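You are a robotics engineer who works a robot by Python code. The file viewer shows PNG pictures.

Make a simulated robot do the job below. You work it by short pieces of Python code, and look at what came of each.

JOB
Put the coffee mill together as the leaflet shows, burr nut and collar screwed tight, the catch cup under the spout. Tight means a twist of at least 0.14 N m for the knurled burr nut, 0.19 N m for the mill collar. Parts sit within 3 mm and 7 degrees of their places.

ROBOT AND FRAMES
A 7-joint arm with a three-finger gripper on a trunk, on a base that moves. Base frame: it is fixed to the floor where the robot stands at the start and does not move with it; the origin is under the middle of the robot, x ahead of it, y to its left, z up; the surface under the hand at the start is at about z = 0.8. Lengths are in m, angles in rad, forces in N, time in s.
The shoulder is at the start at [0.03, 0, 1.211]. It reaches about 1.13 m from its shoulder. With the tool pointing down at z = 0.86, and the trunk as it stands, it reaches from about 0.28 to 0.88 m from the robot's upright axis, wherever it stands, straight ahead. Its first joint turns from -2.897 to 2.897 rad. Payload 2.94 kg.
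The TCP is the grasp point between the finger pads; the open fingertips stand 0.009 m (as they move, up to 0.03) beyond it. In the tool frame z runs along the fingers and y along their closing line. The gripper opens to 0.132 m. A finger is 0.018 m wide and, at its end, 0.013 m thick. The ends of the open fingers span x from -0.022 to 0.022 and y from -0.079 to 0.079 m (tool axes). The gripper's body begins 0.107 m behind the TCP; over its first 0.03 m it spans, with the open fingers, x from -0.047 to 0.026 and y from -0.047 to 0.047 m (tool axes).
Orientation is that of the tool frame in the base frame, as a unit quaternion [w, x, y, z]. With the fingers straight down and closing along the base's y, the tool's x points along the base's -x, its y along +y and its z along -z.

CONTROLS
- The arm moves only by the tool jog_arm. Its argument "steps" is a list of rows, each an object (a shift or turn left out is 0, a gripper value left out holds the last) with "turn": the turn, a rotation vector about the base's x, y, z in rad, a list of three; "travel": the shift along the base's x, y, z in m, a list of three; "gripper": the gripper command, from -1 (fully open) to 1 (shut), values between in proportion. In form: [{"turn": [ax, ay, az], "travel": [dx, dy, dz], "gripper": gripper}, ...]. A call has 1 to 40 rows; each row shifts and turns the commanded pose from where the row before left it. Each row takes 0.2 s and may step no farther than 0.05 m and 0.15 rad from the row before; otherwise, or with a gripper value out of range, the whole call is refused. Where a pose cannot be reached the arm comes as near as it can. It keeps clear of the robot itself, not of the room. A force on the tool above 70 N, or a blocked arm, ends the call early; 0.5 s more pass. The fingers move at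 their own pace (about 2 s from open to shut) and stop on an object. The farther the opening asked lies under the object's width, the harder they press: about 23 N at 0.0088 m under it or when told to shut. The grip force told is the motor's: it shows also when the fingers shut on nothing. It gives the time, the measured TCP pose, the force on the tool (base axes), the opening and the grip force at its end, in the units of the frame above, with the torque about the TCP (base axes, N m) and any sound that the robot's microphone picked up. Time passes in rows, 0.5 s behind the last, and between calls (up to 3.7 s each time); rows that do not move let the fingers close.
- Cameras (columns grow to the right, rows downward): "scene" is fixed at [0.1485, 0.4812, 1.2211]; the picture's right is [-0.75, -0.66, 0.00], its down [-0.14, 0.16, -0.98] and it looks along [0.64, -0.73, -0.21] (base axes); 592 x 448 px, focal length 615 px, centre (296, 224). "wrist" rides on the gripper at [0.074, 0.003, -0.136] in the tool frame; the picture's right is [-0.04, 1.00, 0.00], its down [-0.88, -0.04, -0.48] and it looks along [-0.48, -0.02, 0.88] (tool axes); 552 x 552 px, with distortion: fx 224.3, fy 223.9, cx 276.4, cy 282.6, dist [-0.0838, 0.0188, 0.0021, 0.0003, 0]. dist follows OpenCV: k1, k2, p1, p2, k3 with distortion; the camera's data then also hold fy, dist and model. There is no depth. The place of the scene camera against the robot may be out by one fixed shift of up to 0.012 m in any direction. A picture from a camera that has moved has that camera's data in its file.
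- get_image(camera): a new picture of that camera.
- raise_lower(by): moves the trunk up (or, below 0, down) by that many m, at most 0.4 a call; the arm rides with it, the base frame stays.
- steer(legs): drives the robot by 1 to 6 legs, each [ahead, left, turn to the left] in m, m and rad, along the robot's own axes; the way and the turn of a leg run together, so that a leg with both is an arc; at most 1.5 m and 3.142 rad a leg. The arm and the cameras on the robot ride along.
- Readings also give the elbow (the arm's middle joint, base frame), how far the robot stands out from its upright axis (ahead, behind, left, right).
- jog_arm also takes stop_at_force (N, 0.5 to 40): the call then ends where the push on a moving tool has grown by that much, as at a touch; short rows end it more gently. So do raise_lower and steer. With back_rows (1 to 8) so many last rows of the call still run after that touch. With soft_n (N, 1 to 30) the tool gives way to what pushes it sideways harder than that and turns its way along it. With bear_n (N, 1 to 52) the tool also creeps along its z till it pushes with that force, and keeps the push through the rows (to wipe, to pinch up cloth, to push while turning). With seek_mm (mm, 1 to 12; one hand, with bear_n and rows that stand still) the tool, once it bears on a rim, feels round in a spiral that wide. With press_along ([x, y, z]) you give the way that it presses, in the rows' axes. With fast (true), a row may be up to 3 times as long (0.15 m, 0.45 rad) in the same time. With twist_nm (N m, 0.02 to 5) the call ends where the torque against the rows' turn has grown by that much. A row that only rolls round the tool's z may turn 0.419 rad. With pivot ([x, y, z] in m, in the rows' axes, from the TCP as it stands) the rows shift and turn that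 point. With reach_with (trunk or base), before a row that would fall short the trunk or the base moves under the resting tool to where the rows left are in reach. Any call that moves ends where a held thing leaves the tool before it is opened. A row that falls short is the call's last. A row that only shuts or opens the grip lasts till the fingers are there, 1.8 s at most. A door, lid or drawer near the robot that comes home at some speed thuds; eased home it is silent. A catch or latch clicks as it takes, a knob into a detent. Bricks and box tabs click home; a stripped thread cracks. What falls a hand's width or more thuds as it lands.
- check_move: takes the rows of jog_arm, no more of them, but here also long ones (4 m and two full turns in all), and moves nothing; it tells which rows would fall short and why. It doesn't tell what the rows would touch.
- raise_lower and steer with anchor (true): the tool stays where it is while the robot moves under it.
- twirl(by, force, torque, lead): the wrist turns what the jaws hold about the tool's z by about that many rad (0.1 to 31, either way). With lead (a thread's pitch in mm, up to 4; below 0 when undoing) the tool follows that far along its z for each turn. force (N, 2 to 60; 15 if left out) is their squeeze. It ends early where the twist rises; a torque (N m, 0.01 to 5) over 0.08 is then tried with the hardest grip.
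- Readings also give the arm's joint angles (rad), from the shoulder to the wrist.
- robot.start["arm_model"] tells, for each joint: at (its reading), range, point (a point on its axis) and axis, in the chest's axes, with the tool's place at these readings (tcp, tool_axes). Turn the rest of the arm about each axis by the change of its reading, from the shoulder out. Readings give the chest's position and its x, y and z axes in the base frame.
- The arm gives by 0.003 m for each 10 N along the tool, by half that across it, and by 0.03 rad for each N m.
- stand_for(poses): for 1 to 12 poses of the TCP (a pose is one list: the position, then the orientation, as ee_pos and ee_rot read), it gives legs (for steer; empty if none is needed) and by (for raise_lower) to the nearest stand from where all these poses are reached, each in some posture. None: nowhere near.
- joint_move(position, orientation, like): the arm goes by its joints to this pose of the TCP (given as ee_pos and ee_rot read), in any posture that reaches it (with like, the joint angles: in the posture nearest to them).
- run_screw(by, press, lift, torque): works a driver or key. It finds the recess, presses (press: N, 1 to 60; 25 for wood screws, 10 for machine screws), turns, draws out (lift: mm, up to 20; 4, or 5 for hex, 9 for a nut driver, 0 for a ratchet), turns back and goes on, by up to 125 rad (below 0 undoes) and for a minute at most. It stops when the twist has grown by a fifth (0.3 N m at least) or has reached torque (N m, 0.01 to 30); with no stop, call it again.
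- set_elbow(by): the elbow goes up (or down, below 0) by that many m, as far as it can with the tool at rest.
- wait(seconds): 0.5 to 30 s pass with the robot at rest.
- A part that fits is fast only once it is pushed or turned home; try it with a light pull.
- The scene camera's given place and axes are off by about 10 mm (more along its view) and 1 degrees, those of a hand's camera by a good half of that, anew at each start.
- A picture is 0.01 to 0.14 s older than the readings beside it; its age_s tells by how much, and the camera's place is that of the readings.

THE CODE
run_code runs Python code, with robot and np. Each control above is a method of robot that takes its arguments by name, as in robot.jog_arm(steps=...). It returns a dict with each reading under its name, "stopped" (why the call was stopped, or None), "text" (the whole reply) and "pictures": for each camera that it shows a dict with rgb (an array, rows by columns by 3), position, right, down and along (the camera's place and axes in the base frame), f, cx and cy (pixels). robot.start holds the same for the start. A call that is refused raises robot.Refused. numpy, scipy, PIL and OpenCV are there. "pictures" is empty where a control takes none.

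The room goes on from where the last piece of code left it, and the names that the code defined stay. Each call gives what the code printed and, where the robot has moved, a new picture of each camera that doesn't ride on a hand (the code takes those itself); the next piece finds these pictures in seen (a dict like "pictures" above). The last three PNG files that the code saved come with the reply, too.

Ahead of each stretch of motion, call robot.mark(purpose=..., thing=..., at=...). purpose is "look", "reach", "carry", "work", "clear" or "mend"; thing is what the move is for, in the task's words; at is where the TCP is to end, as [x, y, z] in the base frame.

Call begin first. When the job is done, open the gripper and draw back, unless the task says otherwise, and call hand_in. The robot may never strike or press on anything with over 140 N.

Request:
begin()

```text
The code runs in /workdir/runs/start0.
time_s: 0.0
ee_pos: [0.2798, -0.4125, 1.1778]
ee_rot: [-0.001, 0.0, 1.0, 0.001]
ft_force: [0.0, -0.5, 0.1]
torque: [0.02, 0.0, 0.01]
gripper_width: 0.132
grasp_force: 0.1
joint angles: [1.03, -0.007, 0.33, 1.813, 0.0, 1.005, -1.031]
elbow: [0.0862, -0.0929, 1.634]
trunk travel left (down, up): [-0.275, 0.265]
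robot x, y, heading: [0.0003, 0.0, -0.003]
stands out: [0.34, 0.27, 0.27, 0.502]
chest position: [0.0008, -0.0018, 1.211]
chest axes: [[1.0, 0.0, -0.0021], [0.0, 1.0, 0.0016], [0.0021, -0.0016, 1.0]]
at 0 s; pictures: scene
```

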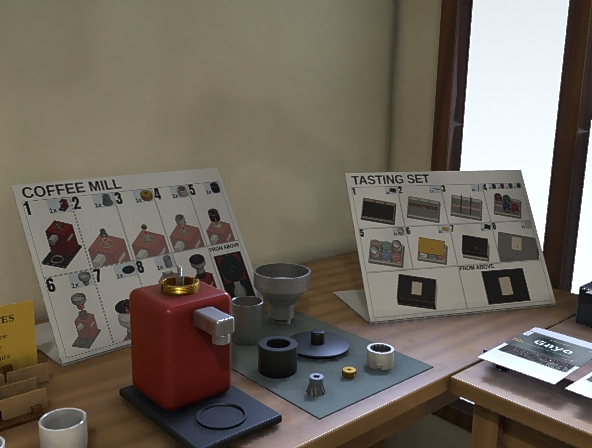

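```python
from PIL import Image
import cv2, json
print(robot.start.keys())
for k,v in robot.start.items():
    if k not in('pictures','text'): print(k,v)
s=robot.get_image(camera='scene'); w=robot.get_image(camera='wrist')
print(s['text']); print(w['text'])
S=s['pictures']['scene']; W=w['pictures']['wrist']
print({k:v for k,v in S.items() if k!='rgb'});print({k:v for k,v in W.items() if k!='rgb'})
Image.fromarray(S['rgb']).crop((0,150,260,380)).resize((1300,1150),Image.LANCZOS).save('a.png')
Image.fromarray(S['rgb']).crop((100,240,450,448)).resize((1400,832),Image.LANCZOS).save('b.png')
Image.fromarray(W['rgb']).resize((1104,1104),Image.LANCZOS).save('c.png')
```

```text
dict_keys(['stopped', 'text', 'time_s', 'ee_pos', 'ee_rot', 'ft_force', 'torque', 'gripper_width', 'grasp_force', 'joint angles', 'elbow', 'trunk travel left (down, up)', 'robot x, y, heading', 'stands out', 'chest position', 'chest axes', 'pictures', 'arm_model'])
stopped None
time_s 0.0
ee_pos [0.2798, -0.4125, 1.1778]
ee_rot [-0.001, 0.0, 1.0, 0.001]
ft_force [0.0, -0.5, 0.1]
torque [0.02, 0.0, 0.01]
gripper_width 0.132
grasp_force 0.1
joint angles [1.03, -0.007, 0.33, 1.813, 0.0, 1.005, -1.031]
elbow [0.0862, -0.0929, 1.634]
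trunk travel left (down, up) [-0.275, 0.265]
robot x, y, heading [0.0003, 0.0, -0.003]
stands out [0.34, 0.27, 0.27, 0.502]
chest position [0.0008, -0.0018, 1.211]
chest axes [[1.0, 0.0, -0.0021], [0.0, 1.0, 0.0016], [0.0021, -0.0016, 1.0]]
arm_model {'at': [1.03044, -0.00733, 0.32899, 1.81392, 0.0007, 1.00479, -1.03079], 'range': [[-2.86234, 2.86234], [-1.46608, 2.05949], [-0.45379, 1.65806], [0.03491, 2.56563], [-2.86234, 2.86234], [-2.00713, 2.00713], [-3.00197, 3.00197]], 'point': [[0.0278, 0.0017, -0.1769], [0.0275, 0.002, 0.0011], [0.0262, 0.0038, 0.2247], [0.0824, -0.0903, 0.424], [0.1513, -0.2051, 0.3887], [0.2736, -0.4087, 0.2391], [0.2738, -0.4089, 0.1691]], 'axis': [[0.0021, -0.0016, -1.0], [0.8575, 0.5144, 0.0009], [0.8575, 0.5144, 0.0009], [0.8575, 0.5144, 0.0009], [0.4356, -0.7252, -0.5332], [0.8577, 0.5142, 0.0015], [0.0031, -0.0024, -1.0]], 'slides': [False, False, False, False, False, False, False], 'tcp': [0.2744, -0.4093, -0.0289], 'tool_axes': [[-1.0, 0.0, -0.0031], [0.0, 1.0, -0.0024], [0.0031, -0.0024, -1.0]]}
taken
taken
{'position': array([0.1485, 0.4812, 1.2211]), 'right': array([-0.7514, -0.6599,  0.    ]), 'down': array([-0.1405,  0.16  , -0.9771]), 'along': array([ 0.6448, -0.7341, -0.2129]), 'f': 615.4, 'cx': 296.0, 'cy': 224.0, 'age_s': 0.086}
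{'position': array([ 0.2055, -0.409 ,  1.3131]), 'right': array([0.0428, 0.9991, 0.    ]), 'down': array([ 0.8793, -0.0377,  0.4748]), 'along': array([ 0.4744, -0.0204, -0.8801]), 'f': 224.3, 'cx': 276.4, 'cy': 282.6, 'fy': 223.9, 'dist': array([-0.0838,  0.0188,  0.0021,  0.0003,  0.    ]), 'model': 'radial', 'age_s': 0.026}
at 0 s; pictures: a.png, b.png, c.png
```

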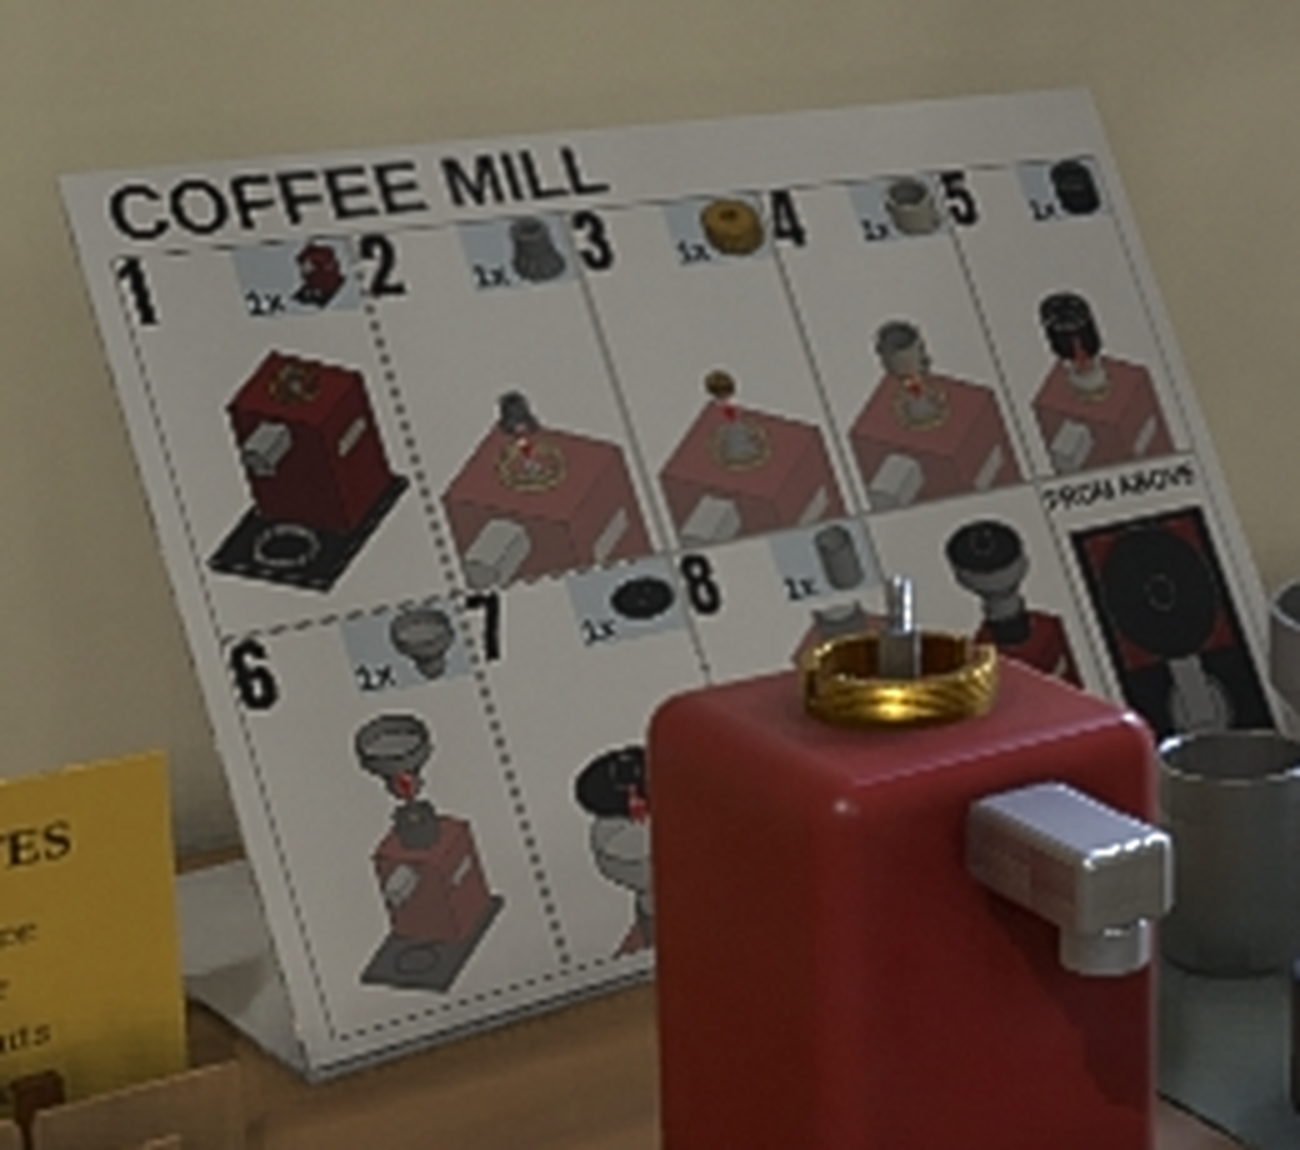

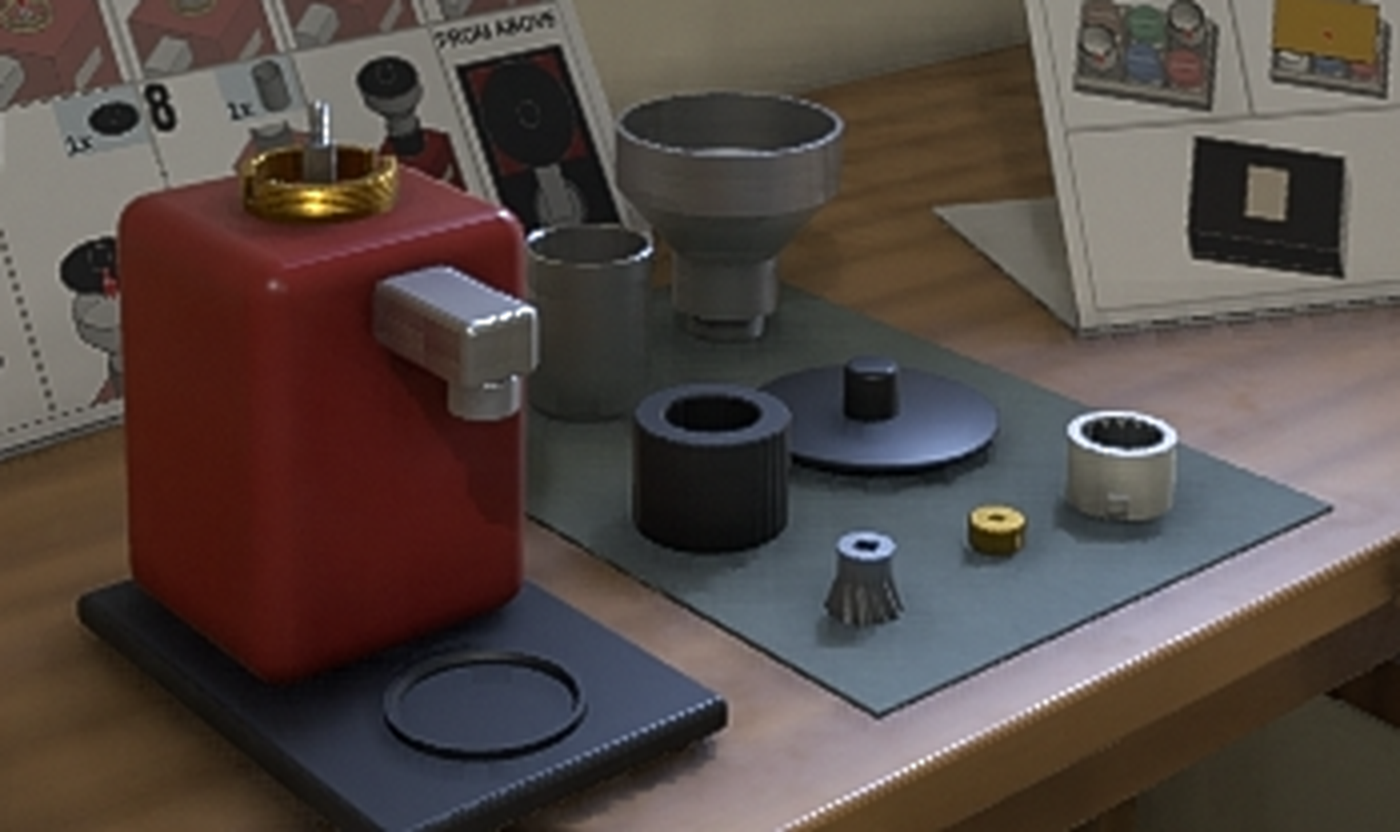

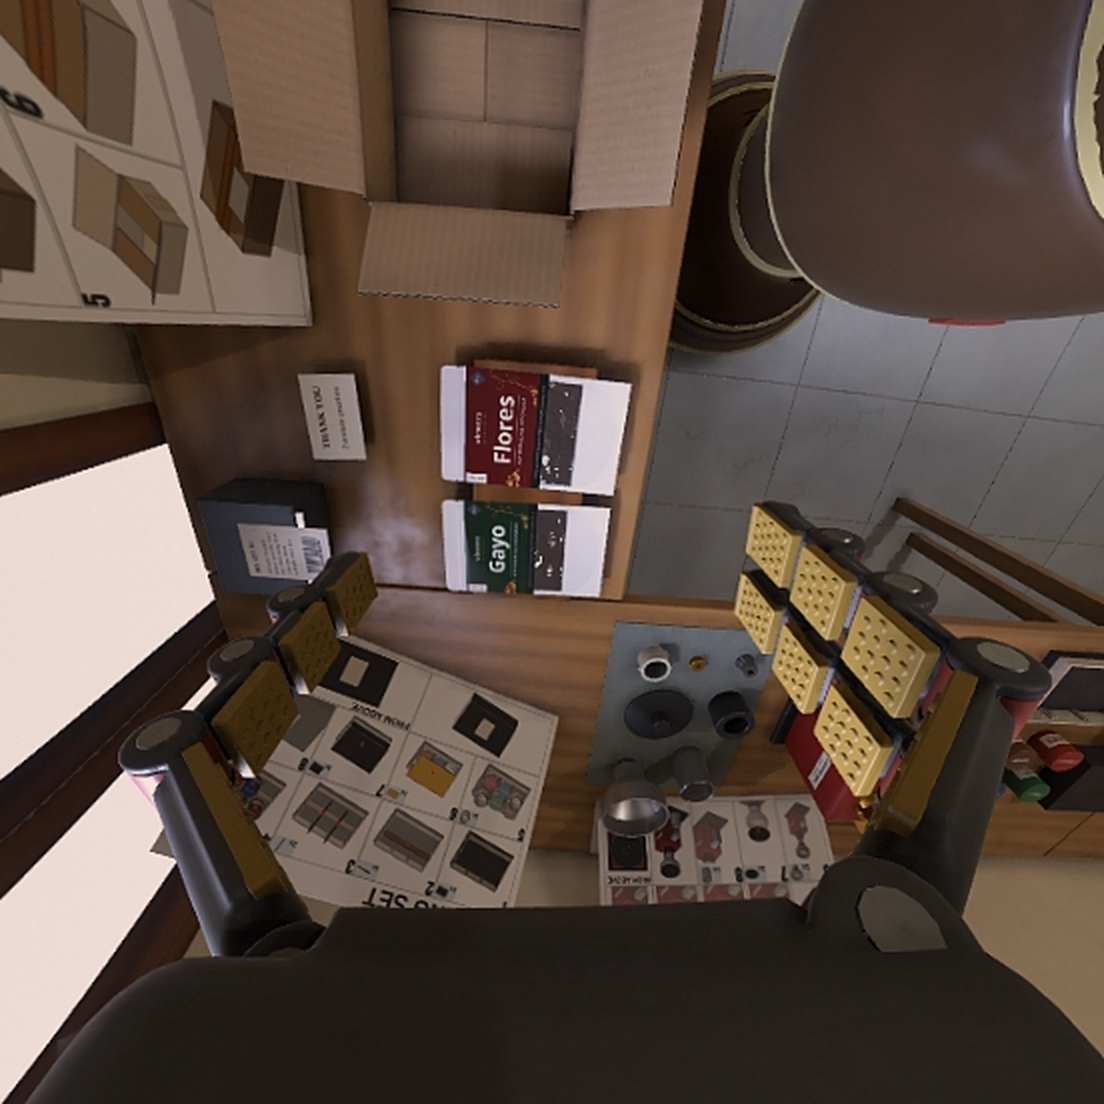

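```python
from scipy.spatial.transform import Rotation as Rot
def grab(cam,n=6):
    ims=[]
    for i in range(n):
        r=robot.get_image(camera=cam); P=r['pictures'][cam]; ims.append(P['rgb'].astype(float))
    P=dict(P); P['rgb']=np.clip(np.mean(ims,0),0,255).astype(np.uint8); P['f32']=np.mean(ims,0)
    return P
def Kof(P):
    return np.array([[P['f'],0,P['cx']],[0,P.get('fy',P['f']),P['cy']],[0,0,1.]]), np.array(P.get('dist',np.zeros(5)),float)
def Rof(P): return np.array([P['right'],P['down'],P['along']],float)
def ray(P,u,v):
    K,d=Kof(P)
    x=cv2.undistortPointsIter(np.array([[[u,v]]],float),K,d,None,None,(3,100,1e-10))[0,0]
    r=Rof(P).T@np.array([x[0],x[1],1.]); return r/np.linalg.norm(r)
def onz(P,u,v,z):
    r=ray(P,u,v); p=np.array(P['position']); return p+r*(z-p[2])/r[2]
def proj(P,X):
    X=np.atleast_2d(np.array(X,float)); K,d=Kof(P)
    c=(X-P['position'])@Rof(P).T
    return cv2.projectPoints(c,np.zeros(3),np.zeros(3),K,d)[0].reshape(-1,2)
def tri(obs):
    A=np.zeros((3,3));b=np.zeros(3)
    for P,u,v in obs:
        r=ray(P,u,v);M=np.eye(3)-np.outer(r,r);A+=M;b+=M@P['position']
    X=np.linalg.solve(A,b)
    return X,[np.round(proj(P,X)[0]-[u,v],1) for P,u,v in obs]
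def crop(P,box,sc,name,gain=1.0,gamma=1.0,grid=None,pts=None):
    im=P['f32'] if 'f32' in P else P['rgb'].astype(float)
    x0,y0,x1,y1=box
    im=np.clip(255*(np.clip(im[y0:y1,x0:x1]*gain,0,255)/255)**gamma,0,255).astype(np.uint8)
    im=cv2.resize(im,None,fx=sc,fy=sc,interpolation=cv2.INTER_CUBIC)
    if grid:
        for x in range((x0//grid+1)*grid,x1,grid):
            X=int((x-x0+.5)*sc); cv2.line(im,(X,0),(X,10),(255,255,0),1); cv2.putText(im,str(x),(X-12,22),0,0.4,(255,255,0),1)
        for y in range((y0//grid+1)*grid,y1,grid):
            Y=int((y-y0+.5)*sc); cv2.line(im,(0,Y),(10,Y),(255,255,0),1); cv2.putText(im,str(y),(12,Y+4),0,0.4,(255,255,0),1)
    if pts is not None:
        for p in pts:
            cv2.circle(im,(int(round((p[0]-x0+.5)*sc)),int(round((p[1]-y0+.5)*sc))),1,(0,255,0),-1)
    Image.fromarray(im).save(name)
    return im
np.set_printoptions(precision=4,suppress=True,linewidth=150)
S0=grab('scene',12);W0=grab('wrist',8)
crop(S0,(240,320,410,410),8,'a.png',1.3,0.8,10)
crop(W0,(285,295,445,435),8,'b.png',1.3,0.8,10)
crop(S0,(140,250,240,350),12,'c.png',1.3,0.8,10)
```

```text
at 0 s; pictures: a.png, b.png, c.png
```

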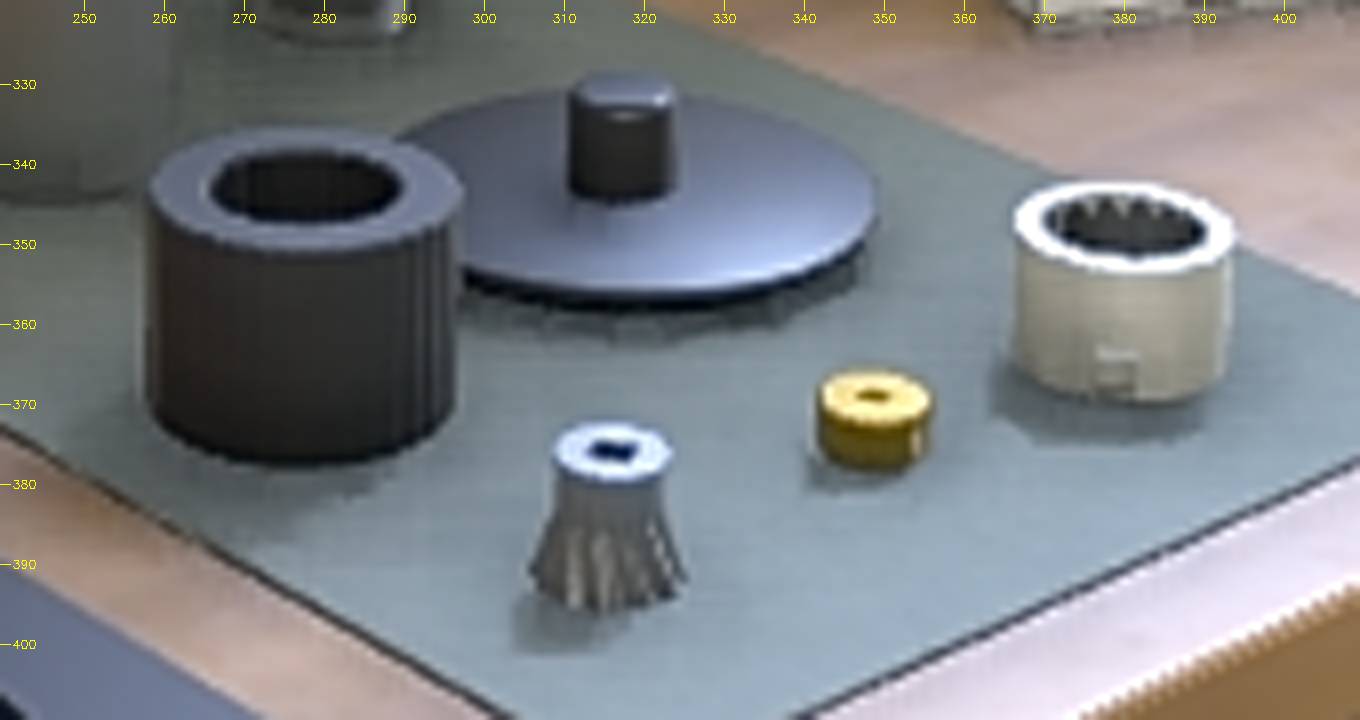

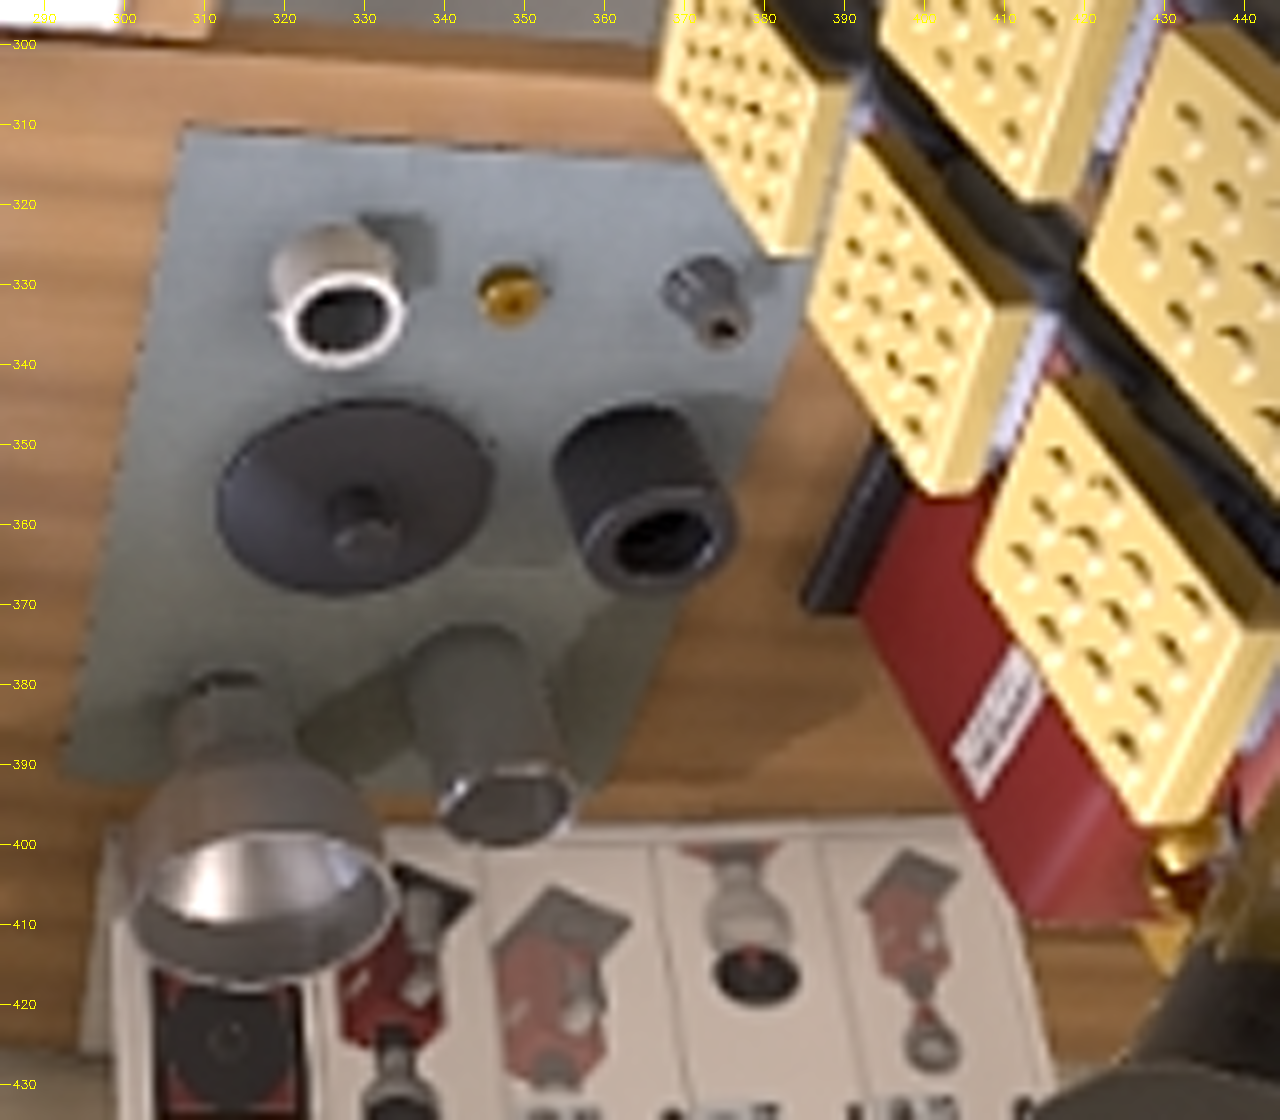

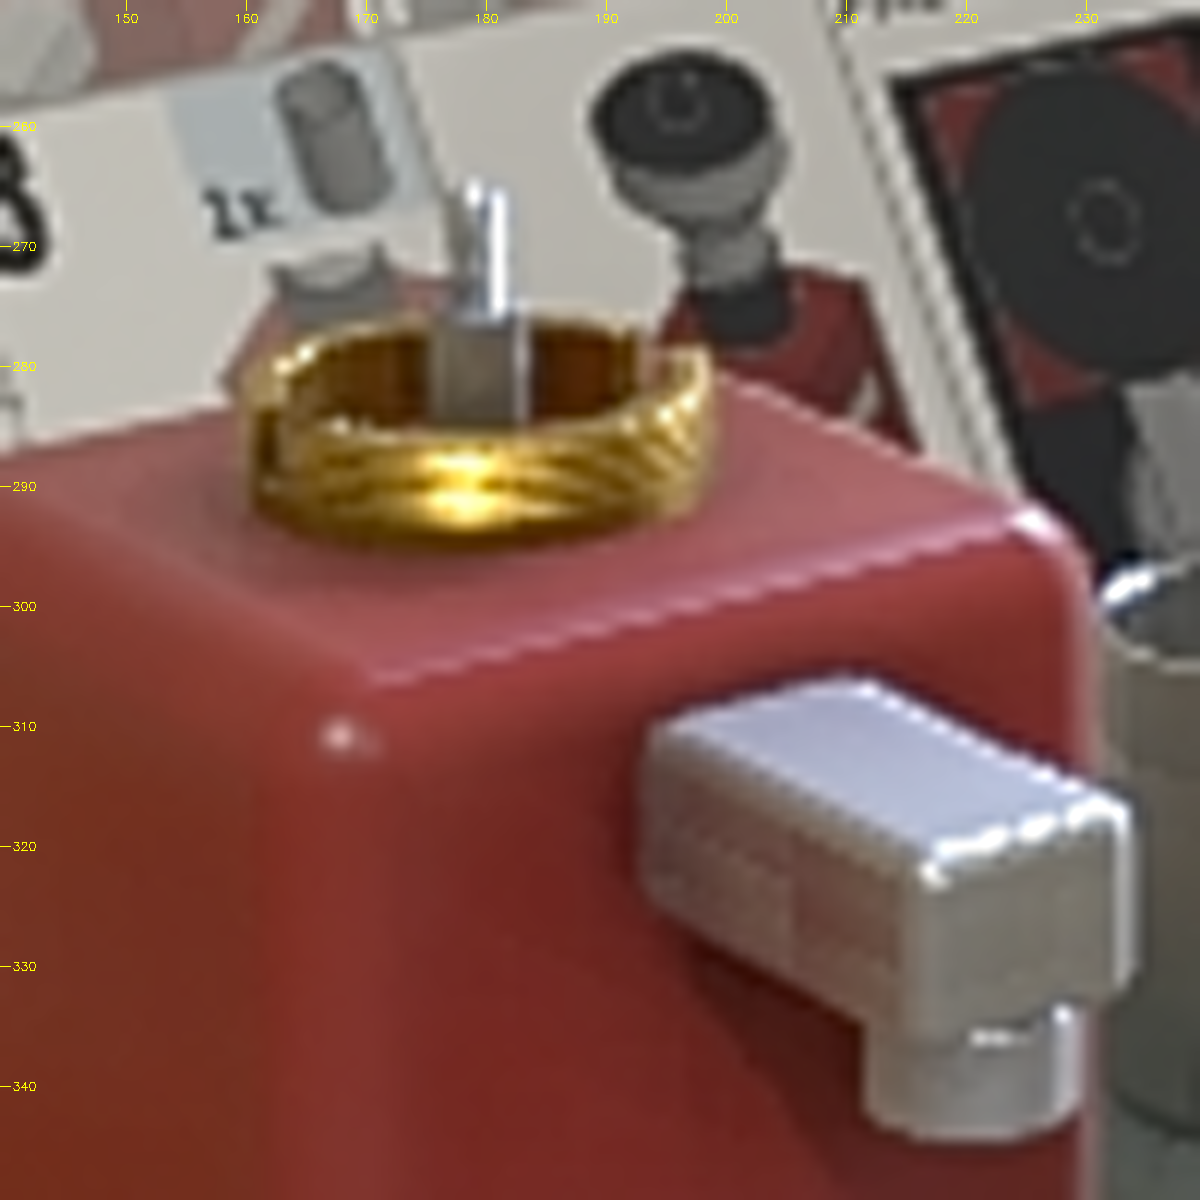

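```python
pairs={'cone':((316.0,375.8),(374.6,335.3)),'nut':((348.6,368.9),(348.6,332.0)),'ring':((380.1,347.7),(327.2,334.2)),
'collar':((277.7,342.7),(367.3,361.9)),'knob':((317.3,331.2),(330,361.7)),'cup':((247.3,301),(347.7,395)),'hop':((282.5,270.3),(317.6,407.8)),'matc':((433,367.2),(307.6,310.3))}
for k,(a,b) in pairs.items():
    print(k,*tri([(S0,*a),(W0,*b)]))
crop(S0,(225,250,325,350),12,'a.png',1.3,0.8,10)
crop(S0,(110,340,300,448),7,'b.png',1.3,0.7,10)
crop(S0,(15,175,255,365),6,'c.png',1.5,0.9,None)
```

```text
cone [ 0.6571 -0.1425  0.8245] [array([0.8, 1.2]), array([0.2, 0.7])]
nut [ 0.6533 -0.2154  0.8098] [array([0.9, 1.2]), array([0.2, 0.8])]
ring [ 0.643  -0.2827  0.8256] [array([0.5, 0.7]), array([0.1, 0.5])]
collar [ 0.7441 -0.1568  0.8449] [array([0.8, 1.3]), array([0.2, 0.8])]
knob [ 0.7558 -0.2659  0.827 ] [array([0.7, 1.1]), array([0.1, 0.7])]
cup [ 0.8635 -0.2089  0.8704] [array([0.4, 0.8]), array([0.1, 0.5])]
hop [ 0.8755 -0.3097  0.9006] [array([0.1, 0.2]), array([0. , 0.2])]
matc [ 0.579  -0.3367  0.7939] [array([0.3, 0.4]), array([0. , 0.3])]
at 0 s; pictures: a.png, b.png, c.png
```

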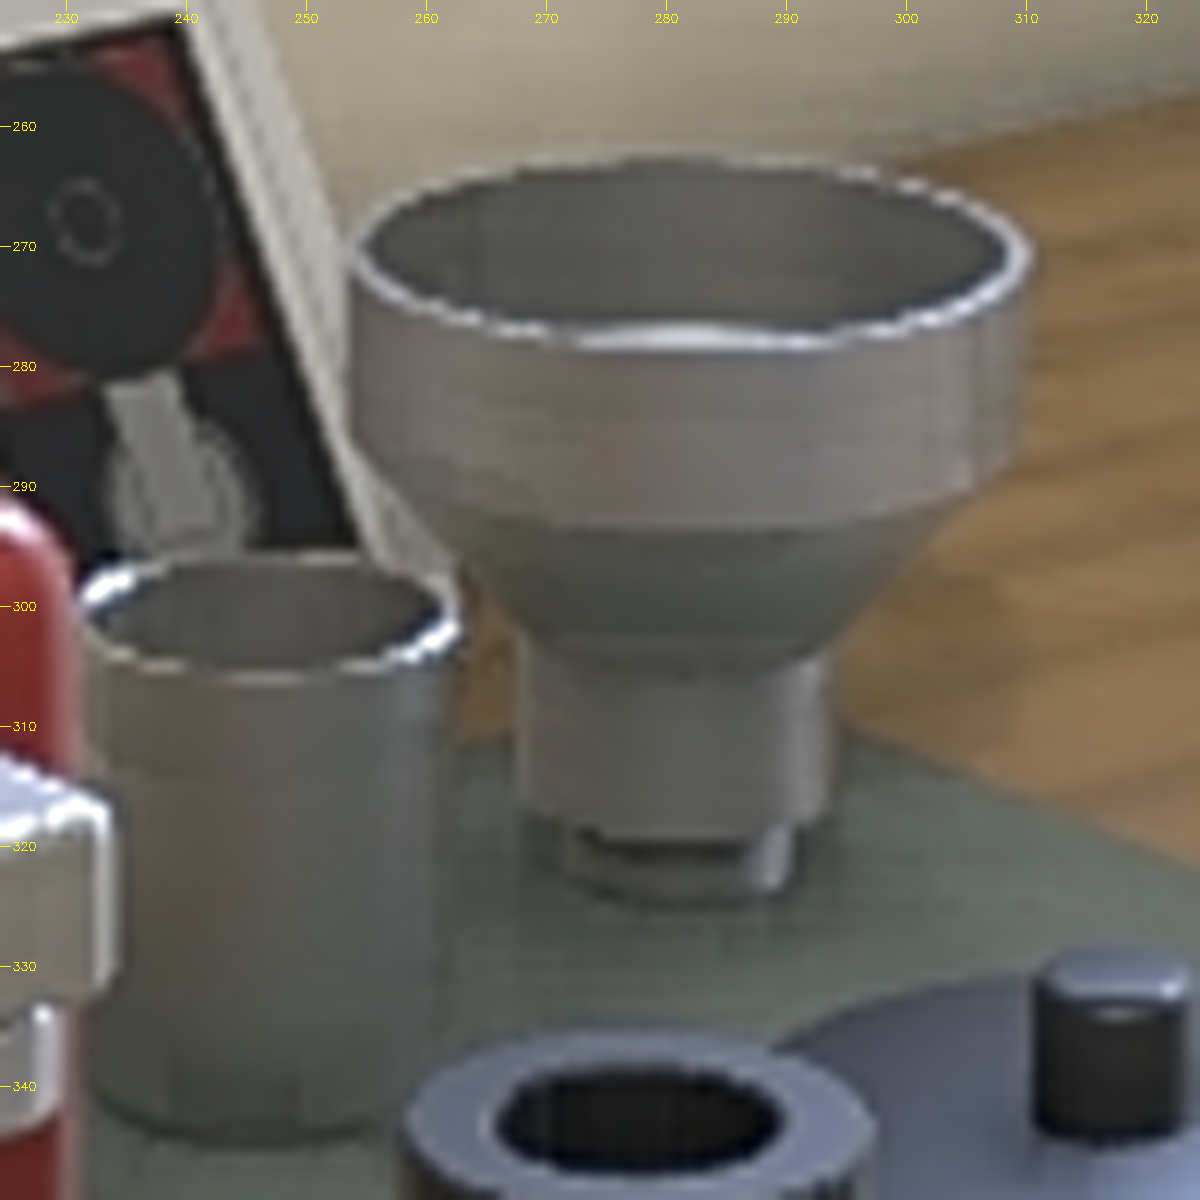

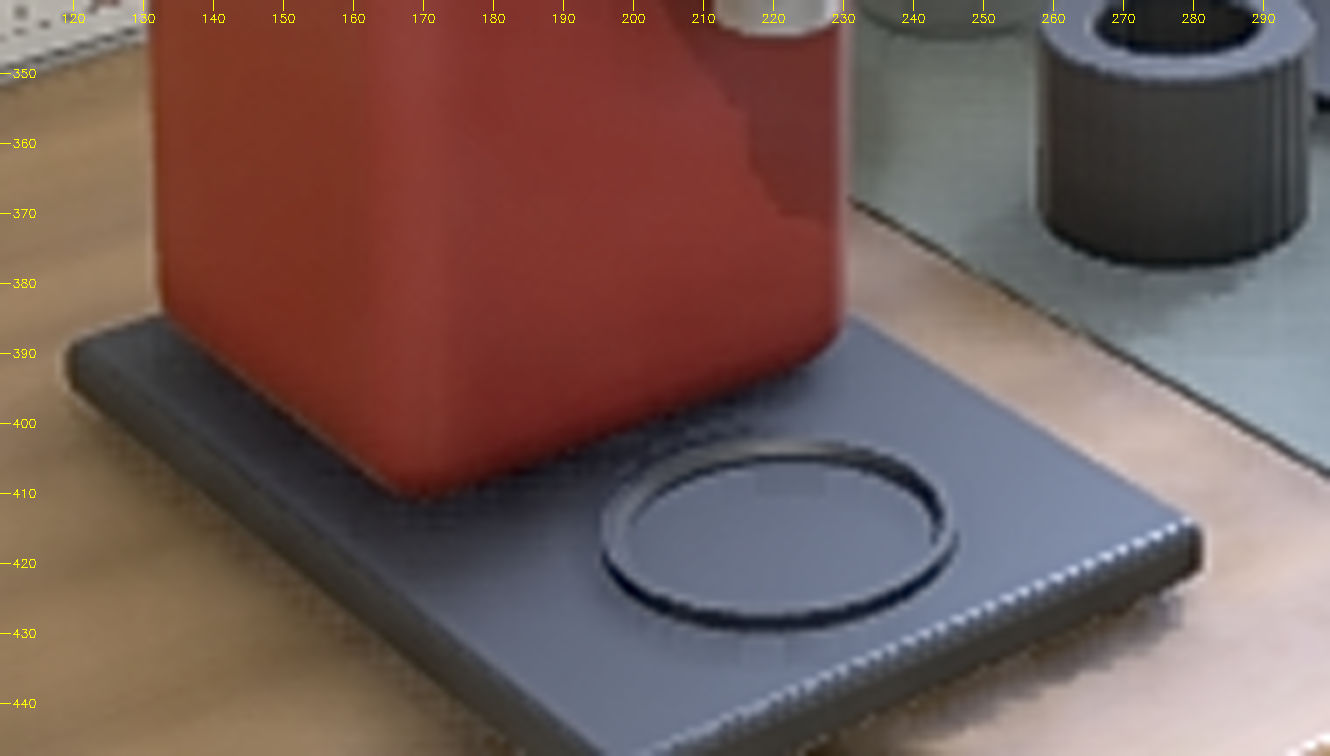

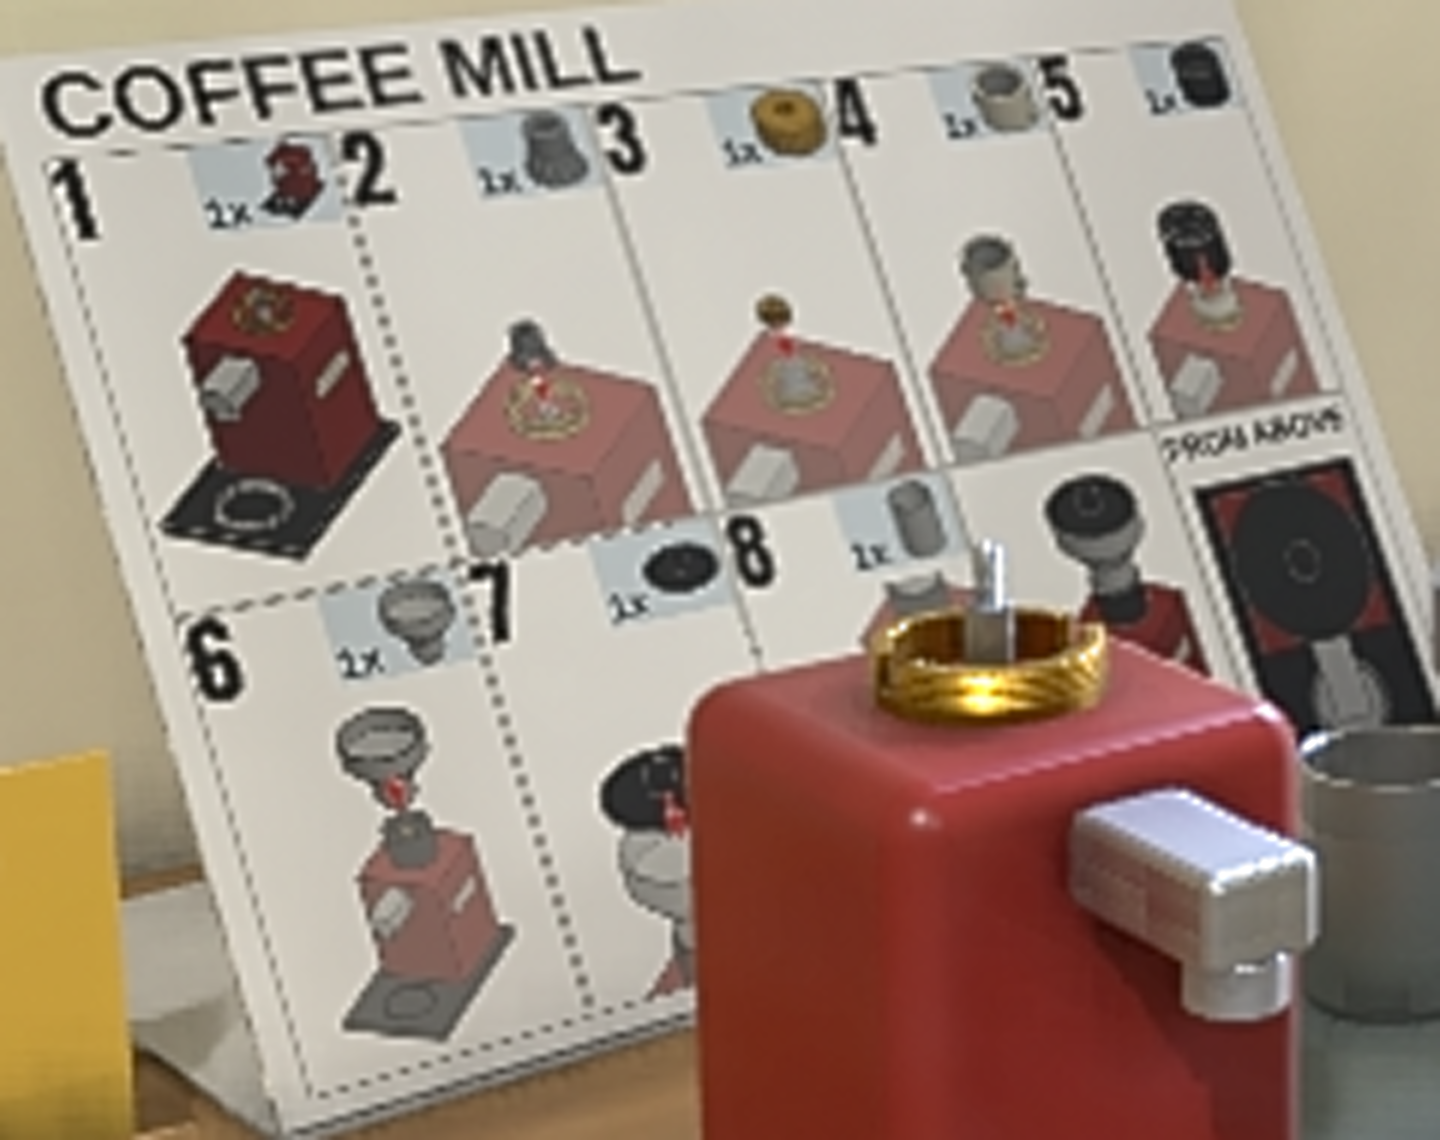

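```python
zt=0.794
for n,(u,v,z) in dict(base_fr=(280.5,422,zt),base_bl=(120,395.5,zt),matfl=(319.5,419,zt),matfr=(433,367.2,zt),cupring=(220.8,415.5,zt+0.014),bodyFL=(168,410,zt+0.012),bodyFR=(229,388,zt+0.012),bodyBL=(133,385,zt+0.012)).items():
    print(n,onz(S0,u,v,z))
for z in (0.94,0.95,0.96,0.97): print(z,onz(S0,179.3,281,z),onz(S0,179.3,265,z+0.02))
print(tri([(S0,179.3,288),(W0,437,402)]))
print('table edge',onz(W0,312,300,zt),onz(W0,366,304,zt),onz(W0,530,312,zt),'side',onz(W0,313,295,zt),onz(W0,335,170,zt),onz(W0,360,10,zt))
q=[0,0,1,0]
print(robot.stand_for(poses=[[0.875,-0.31,0.89]+q,[0.657,-0.142,0.83]+q,[0.74,0.02,1.15]+q,[0.875,-0.31,1.05]+q])['text'])
```

```text
base_fr [ 0.6495 -0.0583  0.794 ]
base_bl [0.8708 0.0404 0.794 ]
matfl [ 0.6157 -0.098   0.794 ]
matfr [ 0.58   -0.3373  0.794 ]
cupring [ 0.7022 -0.0012  0.808 ]
bodyFL [0.7681 0.0332 0.806 ]
bodyFR [ 0.7529 -0.0622  0.806 ]
bodyBL [0.8635 0.0228 0.806 ]
0.94 [ 0.8659 -0.0693  0.94  ] [ 0.8791 -0.0807  0.96  ]
0.95 [ 0.8403 -0.0497  0.95  ] [ 0.8512 -0.0592  0.97  ]
0.96 [ 0.8148 -0.0301  0.96  ] [ 0.8232 -0.0377  0.98  ]
0.97 [ 0.7893 -0.0105  0.97  ] [ 0.7952 -0.0162  0.99  ]
(array([ 0.7767, -0.0007,  0.9647]), [array([0.1, 0.4]), array([0.1, 0.2])])
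table edge [ 0.5439 -0.3255  0.794 ] [ 0.5643 -0.1723  0.794 ] [0.6201 0.3602 0.794 ] side [ 0.5278 -0.3233  0.794 ] [ 0.2194 -0.2856  0.794 ] [-0.0326 -0.2581  0.794 ]
legs: [[0.225, -0.075, 0.0]]
by: 0.0
at 0 s; pictures: scene
```

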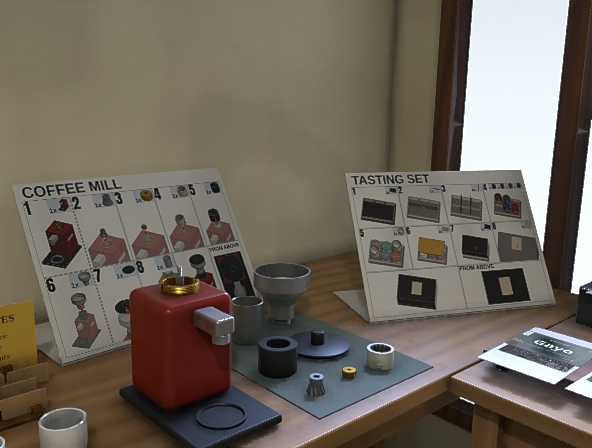

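```python
st=dict(robot.start); gcmd=-1.0; LOG=[]
def quat2R(q): return Rot.from_quat([q[1],q[2],q[3],q[0]])
RD=Rot.from_matrix(np.diag([-1.,1,-1]))
def Ryaw(deg,tilt=0): return Rot.from_euler('z',deg,degrees=True)*Rot.from_euler('y',-tilt,degrees=True)*RD
def g_of(w): return float(np.clip(1-w/0.066,-1,1))
def upd(r,show=True):
    global st
    st=r; LOG.append({k:v for k,v in r.items() if k not in('pictures',)})
    if show:
        R=quat2R(r['ee_rot']); e=(R*RD.inv()).as_euler('ZYX',degrees=True)
        print('t',r['time_s'],'pos',r['ee_pos'],'ypr',np.round(e,2),'F',r['ft_force'],'T',r['torque'],'w',r['gripper_width'],'gf',r['grasp_force'],'stop',r['stopped'])
        extra=[l for l in r['text'].split('\n') if not l.startswith(('time_s','ee_pos','ee_rot','ft_force','torque','gripper_width','grasp_force','joint angles','elbow','trunk travel','robot x','stands out','chest'))]
        if extra: print('   ',' | '.join(extra))
    return r
def pos(): return np.array(st['ee_pos'],float)
def ori(): return quat2R(st['ee_rot'])
def path_rows(way,R1=None,g=None,v=0.04,w=0.13,smooth=0.03,p0=None,R0=None,rot_span=(0,1),g_span=(0,1),nmin=1):
    p0=pos() if p0 is None else np.array(p0,float); R0=ori() if R0 is None else R0
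    pts=[p0]+[np.array(p,float) for p in way]
    # rounded corners
    dense=[pts[0]]
    for i in range(1,len(pts)-1):
        a,b,c=pts[i-1],pts[i],pts[i+1]
        r=min(smooth,np.linalg.norm(b-a)*0.5,np.linalg.norm(c-b)*0.5)
        A=b+(a-b)/np.linalg.norm(a-b)*r; C=b+(c-b)/np.linalg.norm(c-b)*r
        for t in np.linspace(0,1,9): dense.append((1-t)**2*A+2*t*(1-t)*b+t*t*C)
    dense.append(pts[-1]); dense=np.array(dense)
    s=np.r_[0,np.cumsum(np.linalg.norm(np.diff(dense,axis=0),axis=1))]+np.arange(len(dense))*1e-9; L=s[-1]
    rv=np.zeros(3) if R1 is None else (R1*R0.inv()).as_rotvec()
    n=max(nmin,int(np.ceil(L/v)),int(np.ceil(np.linalg.norm(rv)/w/(rot_span[1]-rot_span[0]))))
    wt=np.ones(n)
    if n>=3: wt=np.r_[0.5,np.ones(n-1),0.65,0.35] if n>=5 else np.r_[0.6,np.ones(n-1),0.4]
    u=np.r_[0,np.cumsum(wt)/wt.sum()]
    P=np.array([np.interp(u*L,s,dense[:,k]) for k in range(3)]).T
    ur=np.clip((u-rot_span[0])/(rot_span[1]-rot_span[0]),0,1); ug=np.clip((u-g_span[0])/(g_span[1]-g_span[0]),0,1)
    rows=[]
    for i in range(len(wt)):
        row={'travel':[float(x) for x in P[i+1]-P[i]],'turn':[float(x) for x in rv*(ur[i+1]-ur[i])]}
        if g is not None and u[i+1]>g_span[0]: row['gripper']=float(g)
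        rows.append(row)
    return rows
def jog(rows,show=True,**kw):
    global gcmd
    r=robot.jog_arm(steps=rows,**kw)
    for row in rows:
        if 'gripper' in row: gcmd=row['gripper']
    return upd(r,show)
def go(way,R1=None,g=None,kw={},**k): return jog(path_rows(way,R1,g,**k),**kw)
V={}
def view(name,n=6,scene=True):
    W=grab('wrist',n); W['ee']=pos(); W['R']=ori(); V[name]=W
    if scene:
        S=grab('scene',n); S['ee']=pos(); S['R']=ori(); V['s_'+name]=S
    return W
W0['ee']=np.array(robot.start['ee_pos']);W0['R']=quat2R(robot.start['ee_rot']);V['w0']=W0
robot.mark(purpose='reach',thing='cone burr',at=[0.657,-0.142,0.84])
upd(robot.steer(legs=[[0.17,0,0]])); print(st['robot x, y, heading'])
view('w1')
go([[0.645,-0.14,1.03]],Ryaw(0),g_of(0.05))
W=view('w2')
print(st['joint angles'])
crop(W,(0,0,552,552),2,'a.png',1.2,0.85,50)
crop(V['s_w2'],(150,100,450,448),3,'b.png',1.2,0.85,20)
```

```text
t 2.3 pos [0.4491, -0.4152, 1.1781] ypr [-0.11  0.11 -0.  ] F [0.0, -0.2, -0.8] T [0.01, 0.01, -0.02] w 0.132 gf 0.1 stop None
[0.1724, -0.0014, -0.005]
t 5.7 pos [0.6445, -0.138, 1.0324] ypr [-0.23  0.11 -0.11] F [-0.3, 0.1, -0.5] T [-0.02, -0.02, 0.03] w 0.05 gf 0.0 stop None
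    joints allow a turn about the tool's z of: [3.316, -2.618]
[0.3, 0.068, 0.501, 1.902, 0.002, 0.668, -0.302]
at 6 s; pictures: scene, a.png, b.png
```

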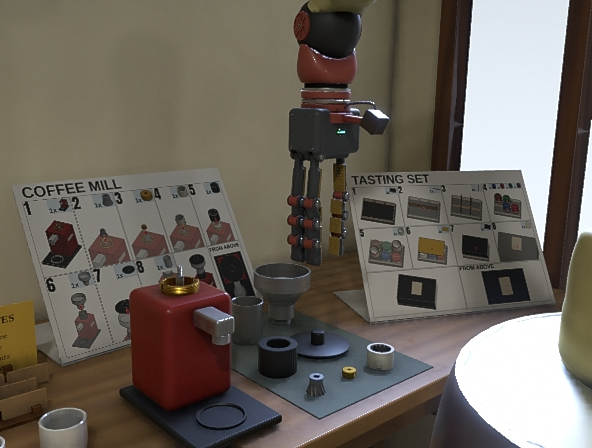

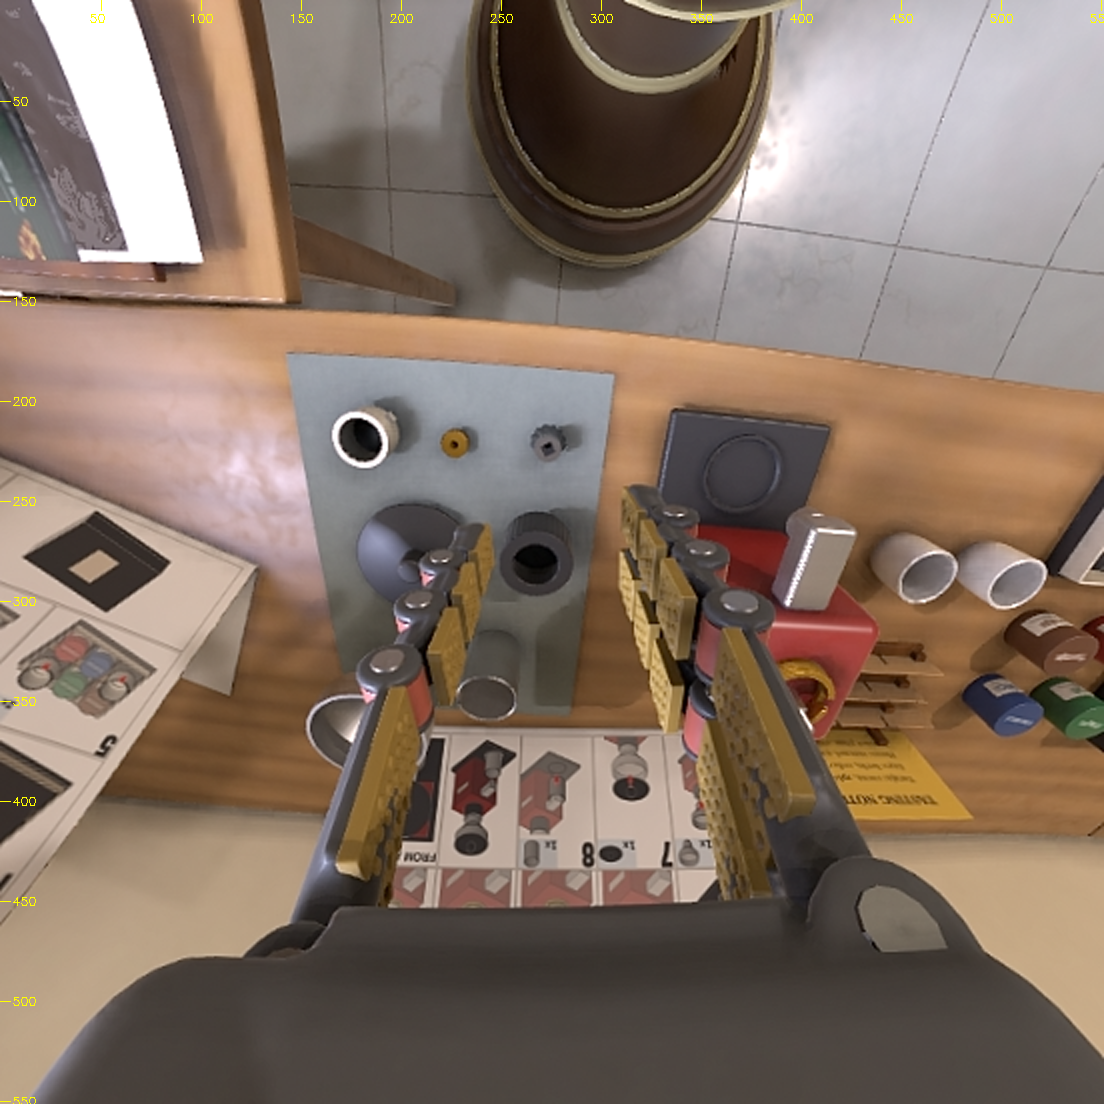

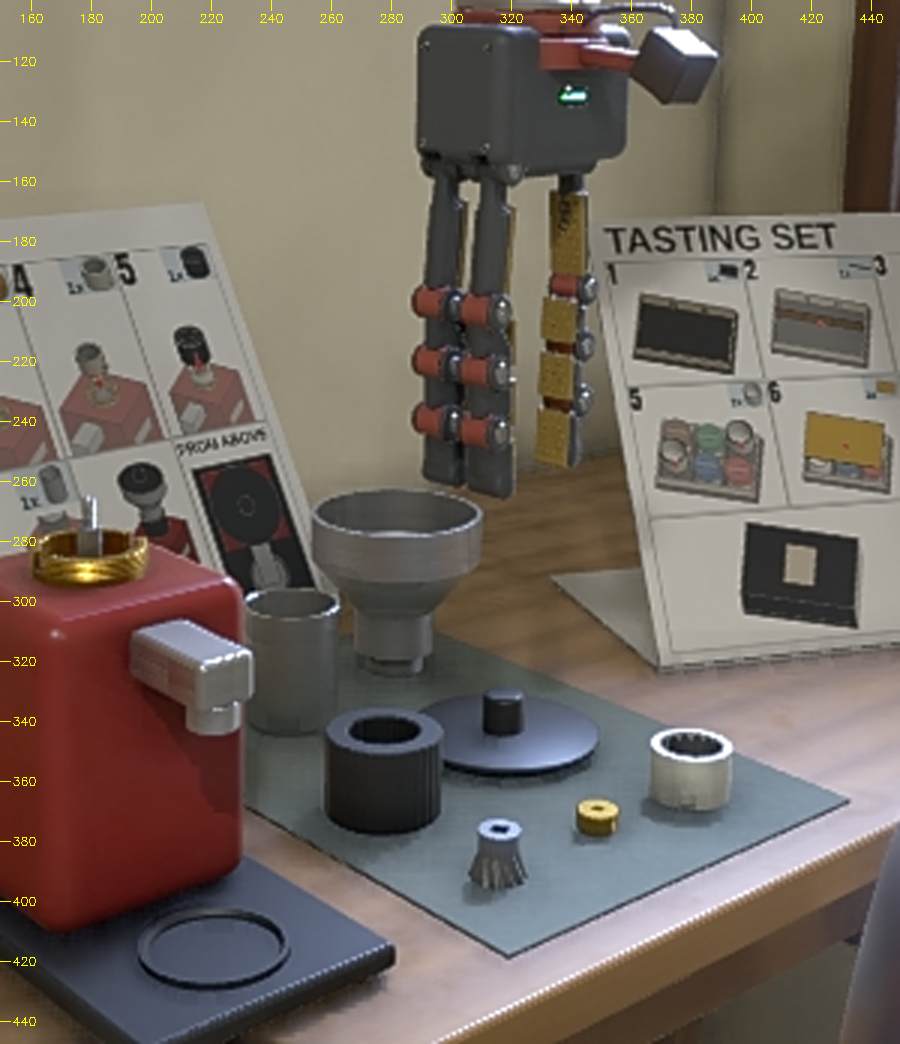

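```python
W2=view('w2',12)
crop(W2,(135,168,315,245),8,'a.png',1.2,0.85,10)
crop(W2,(320,195,450,375),7,'b.png',1.2,0.85,10)
im=crop(W2,(195,360,365,460),8,'c.png',1.2,0.9,None); Image.fromarray(im[::-1,::-1]).save('c.png')
print(W2['position'],pos())
print(upd(robot.wait(seconds=0.5))['text']) if False else None
```

```text
[ 0.572  -0.1344  1.168 ] [ 0.6445 -0.138   1.0324]
at 6 s; pictures: a.png, b.png, c.png
```

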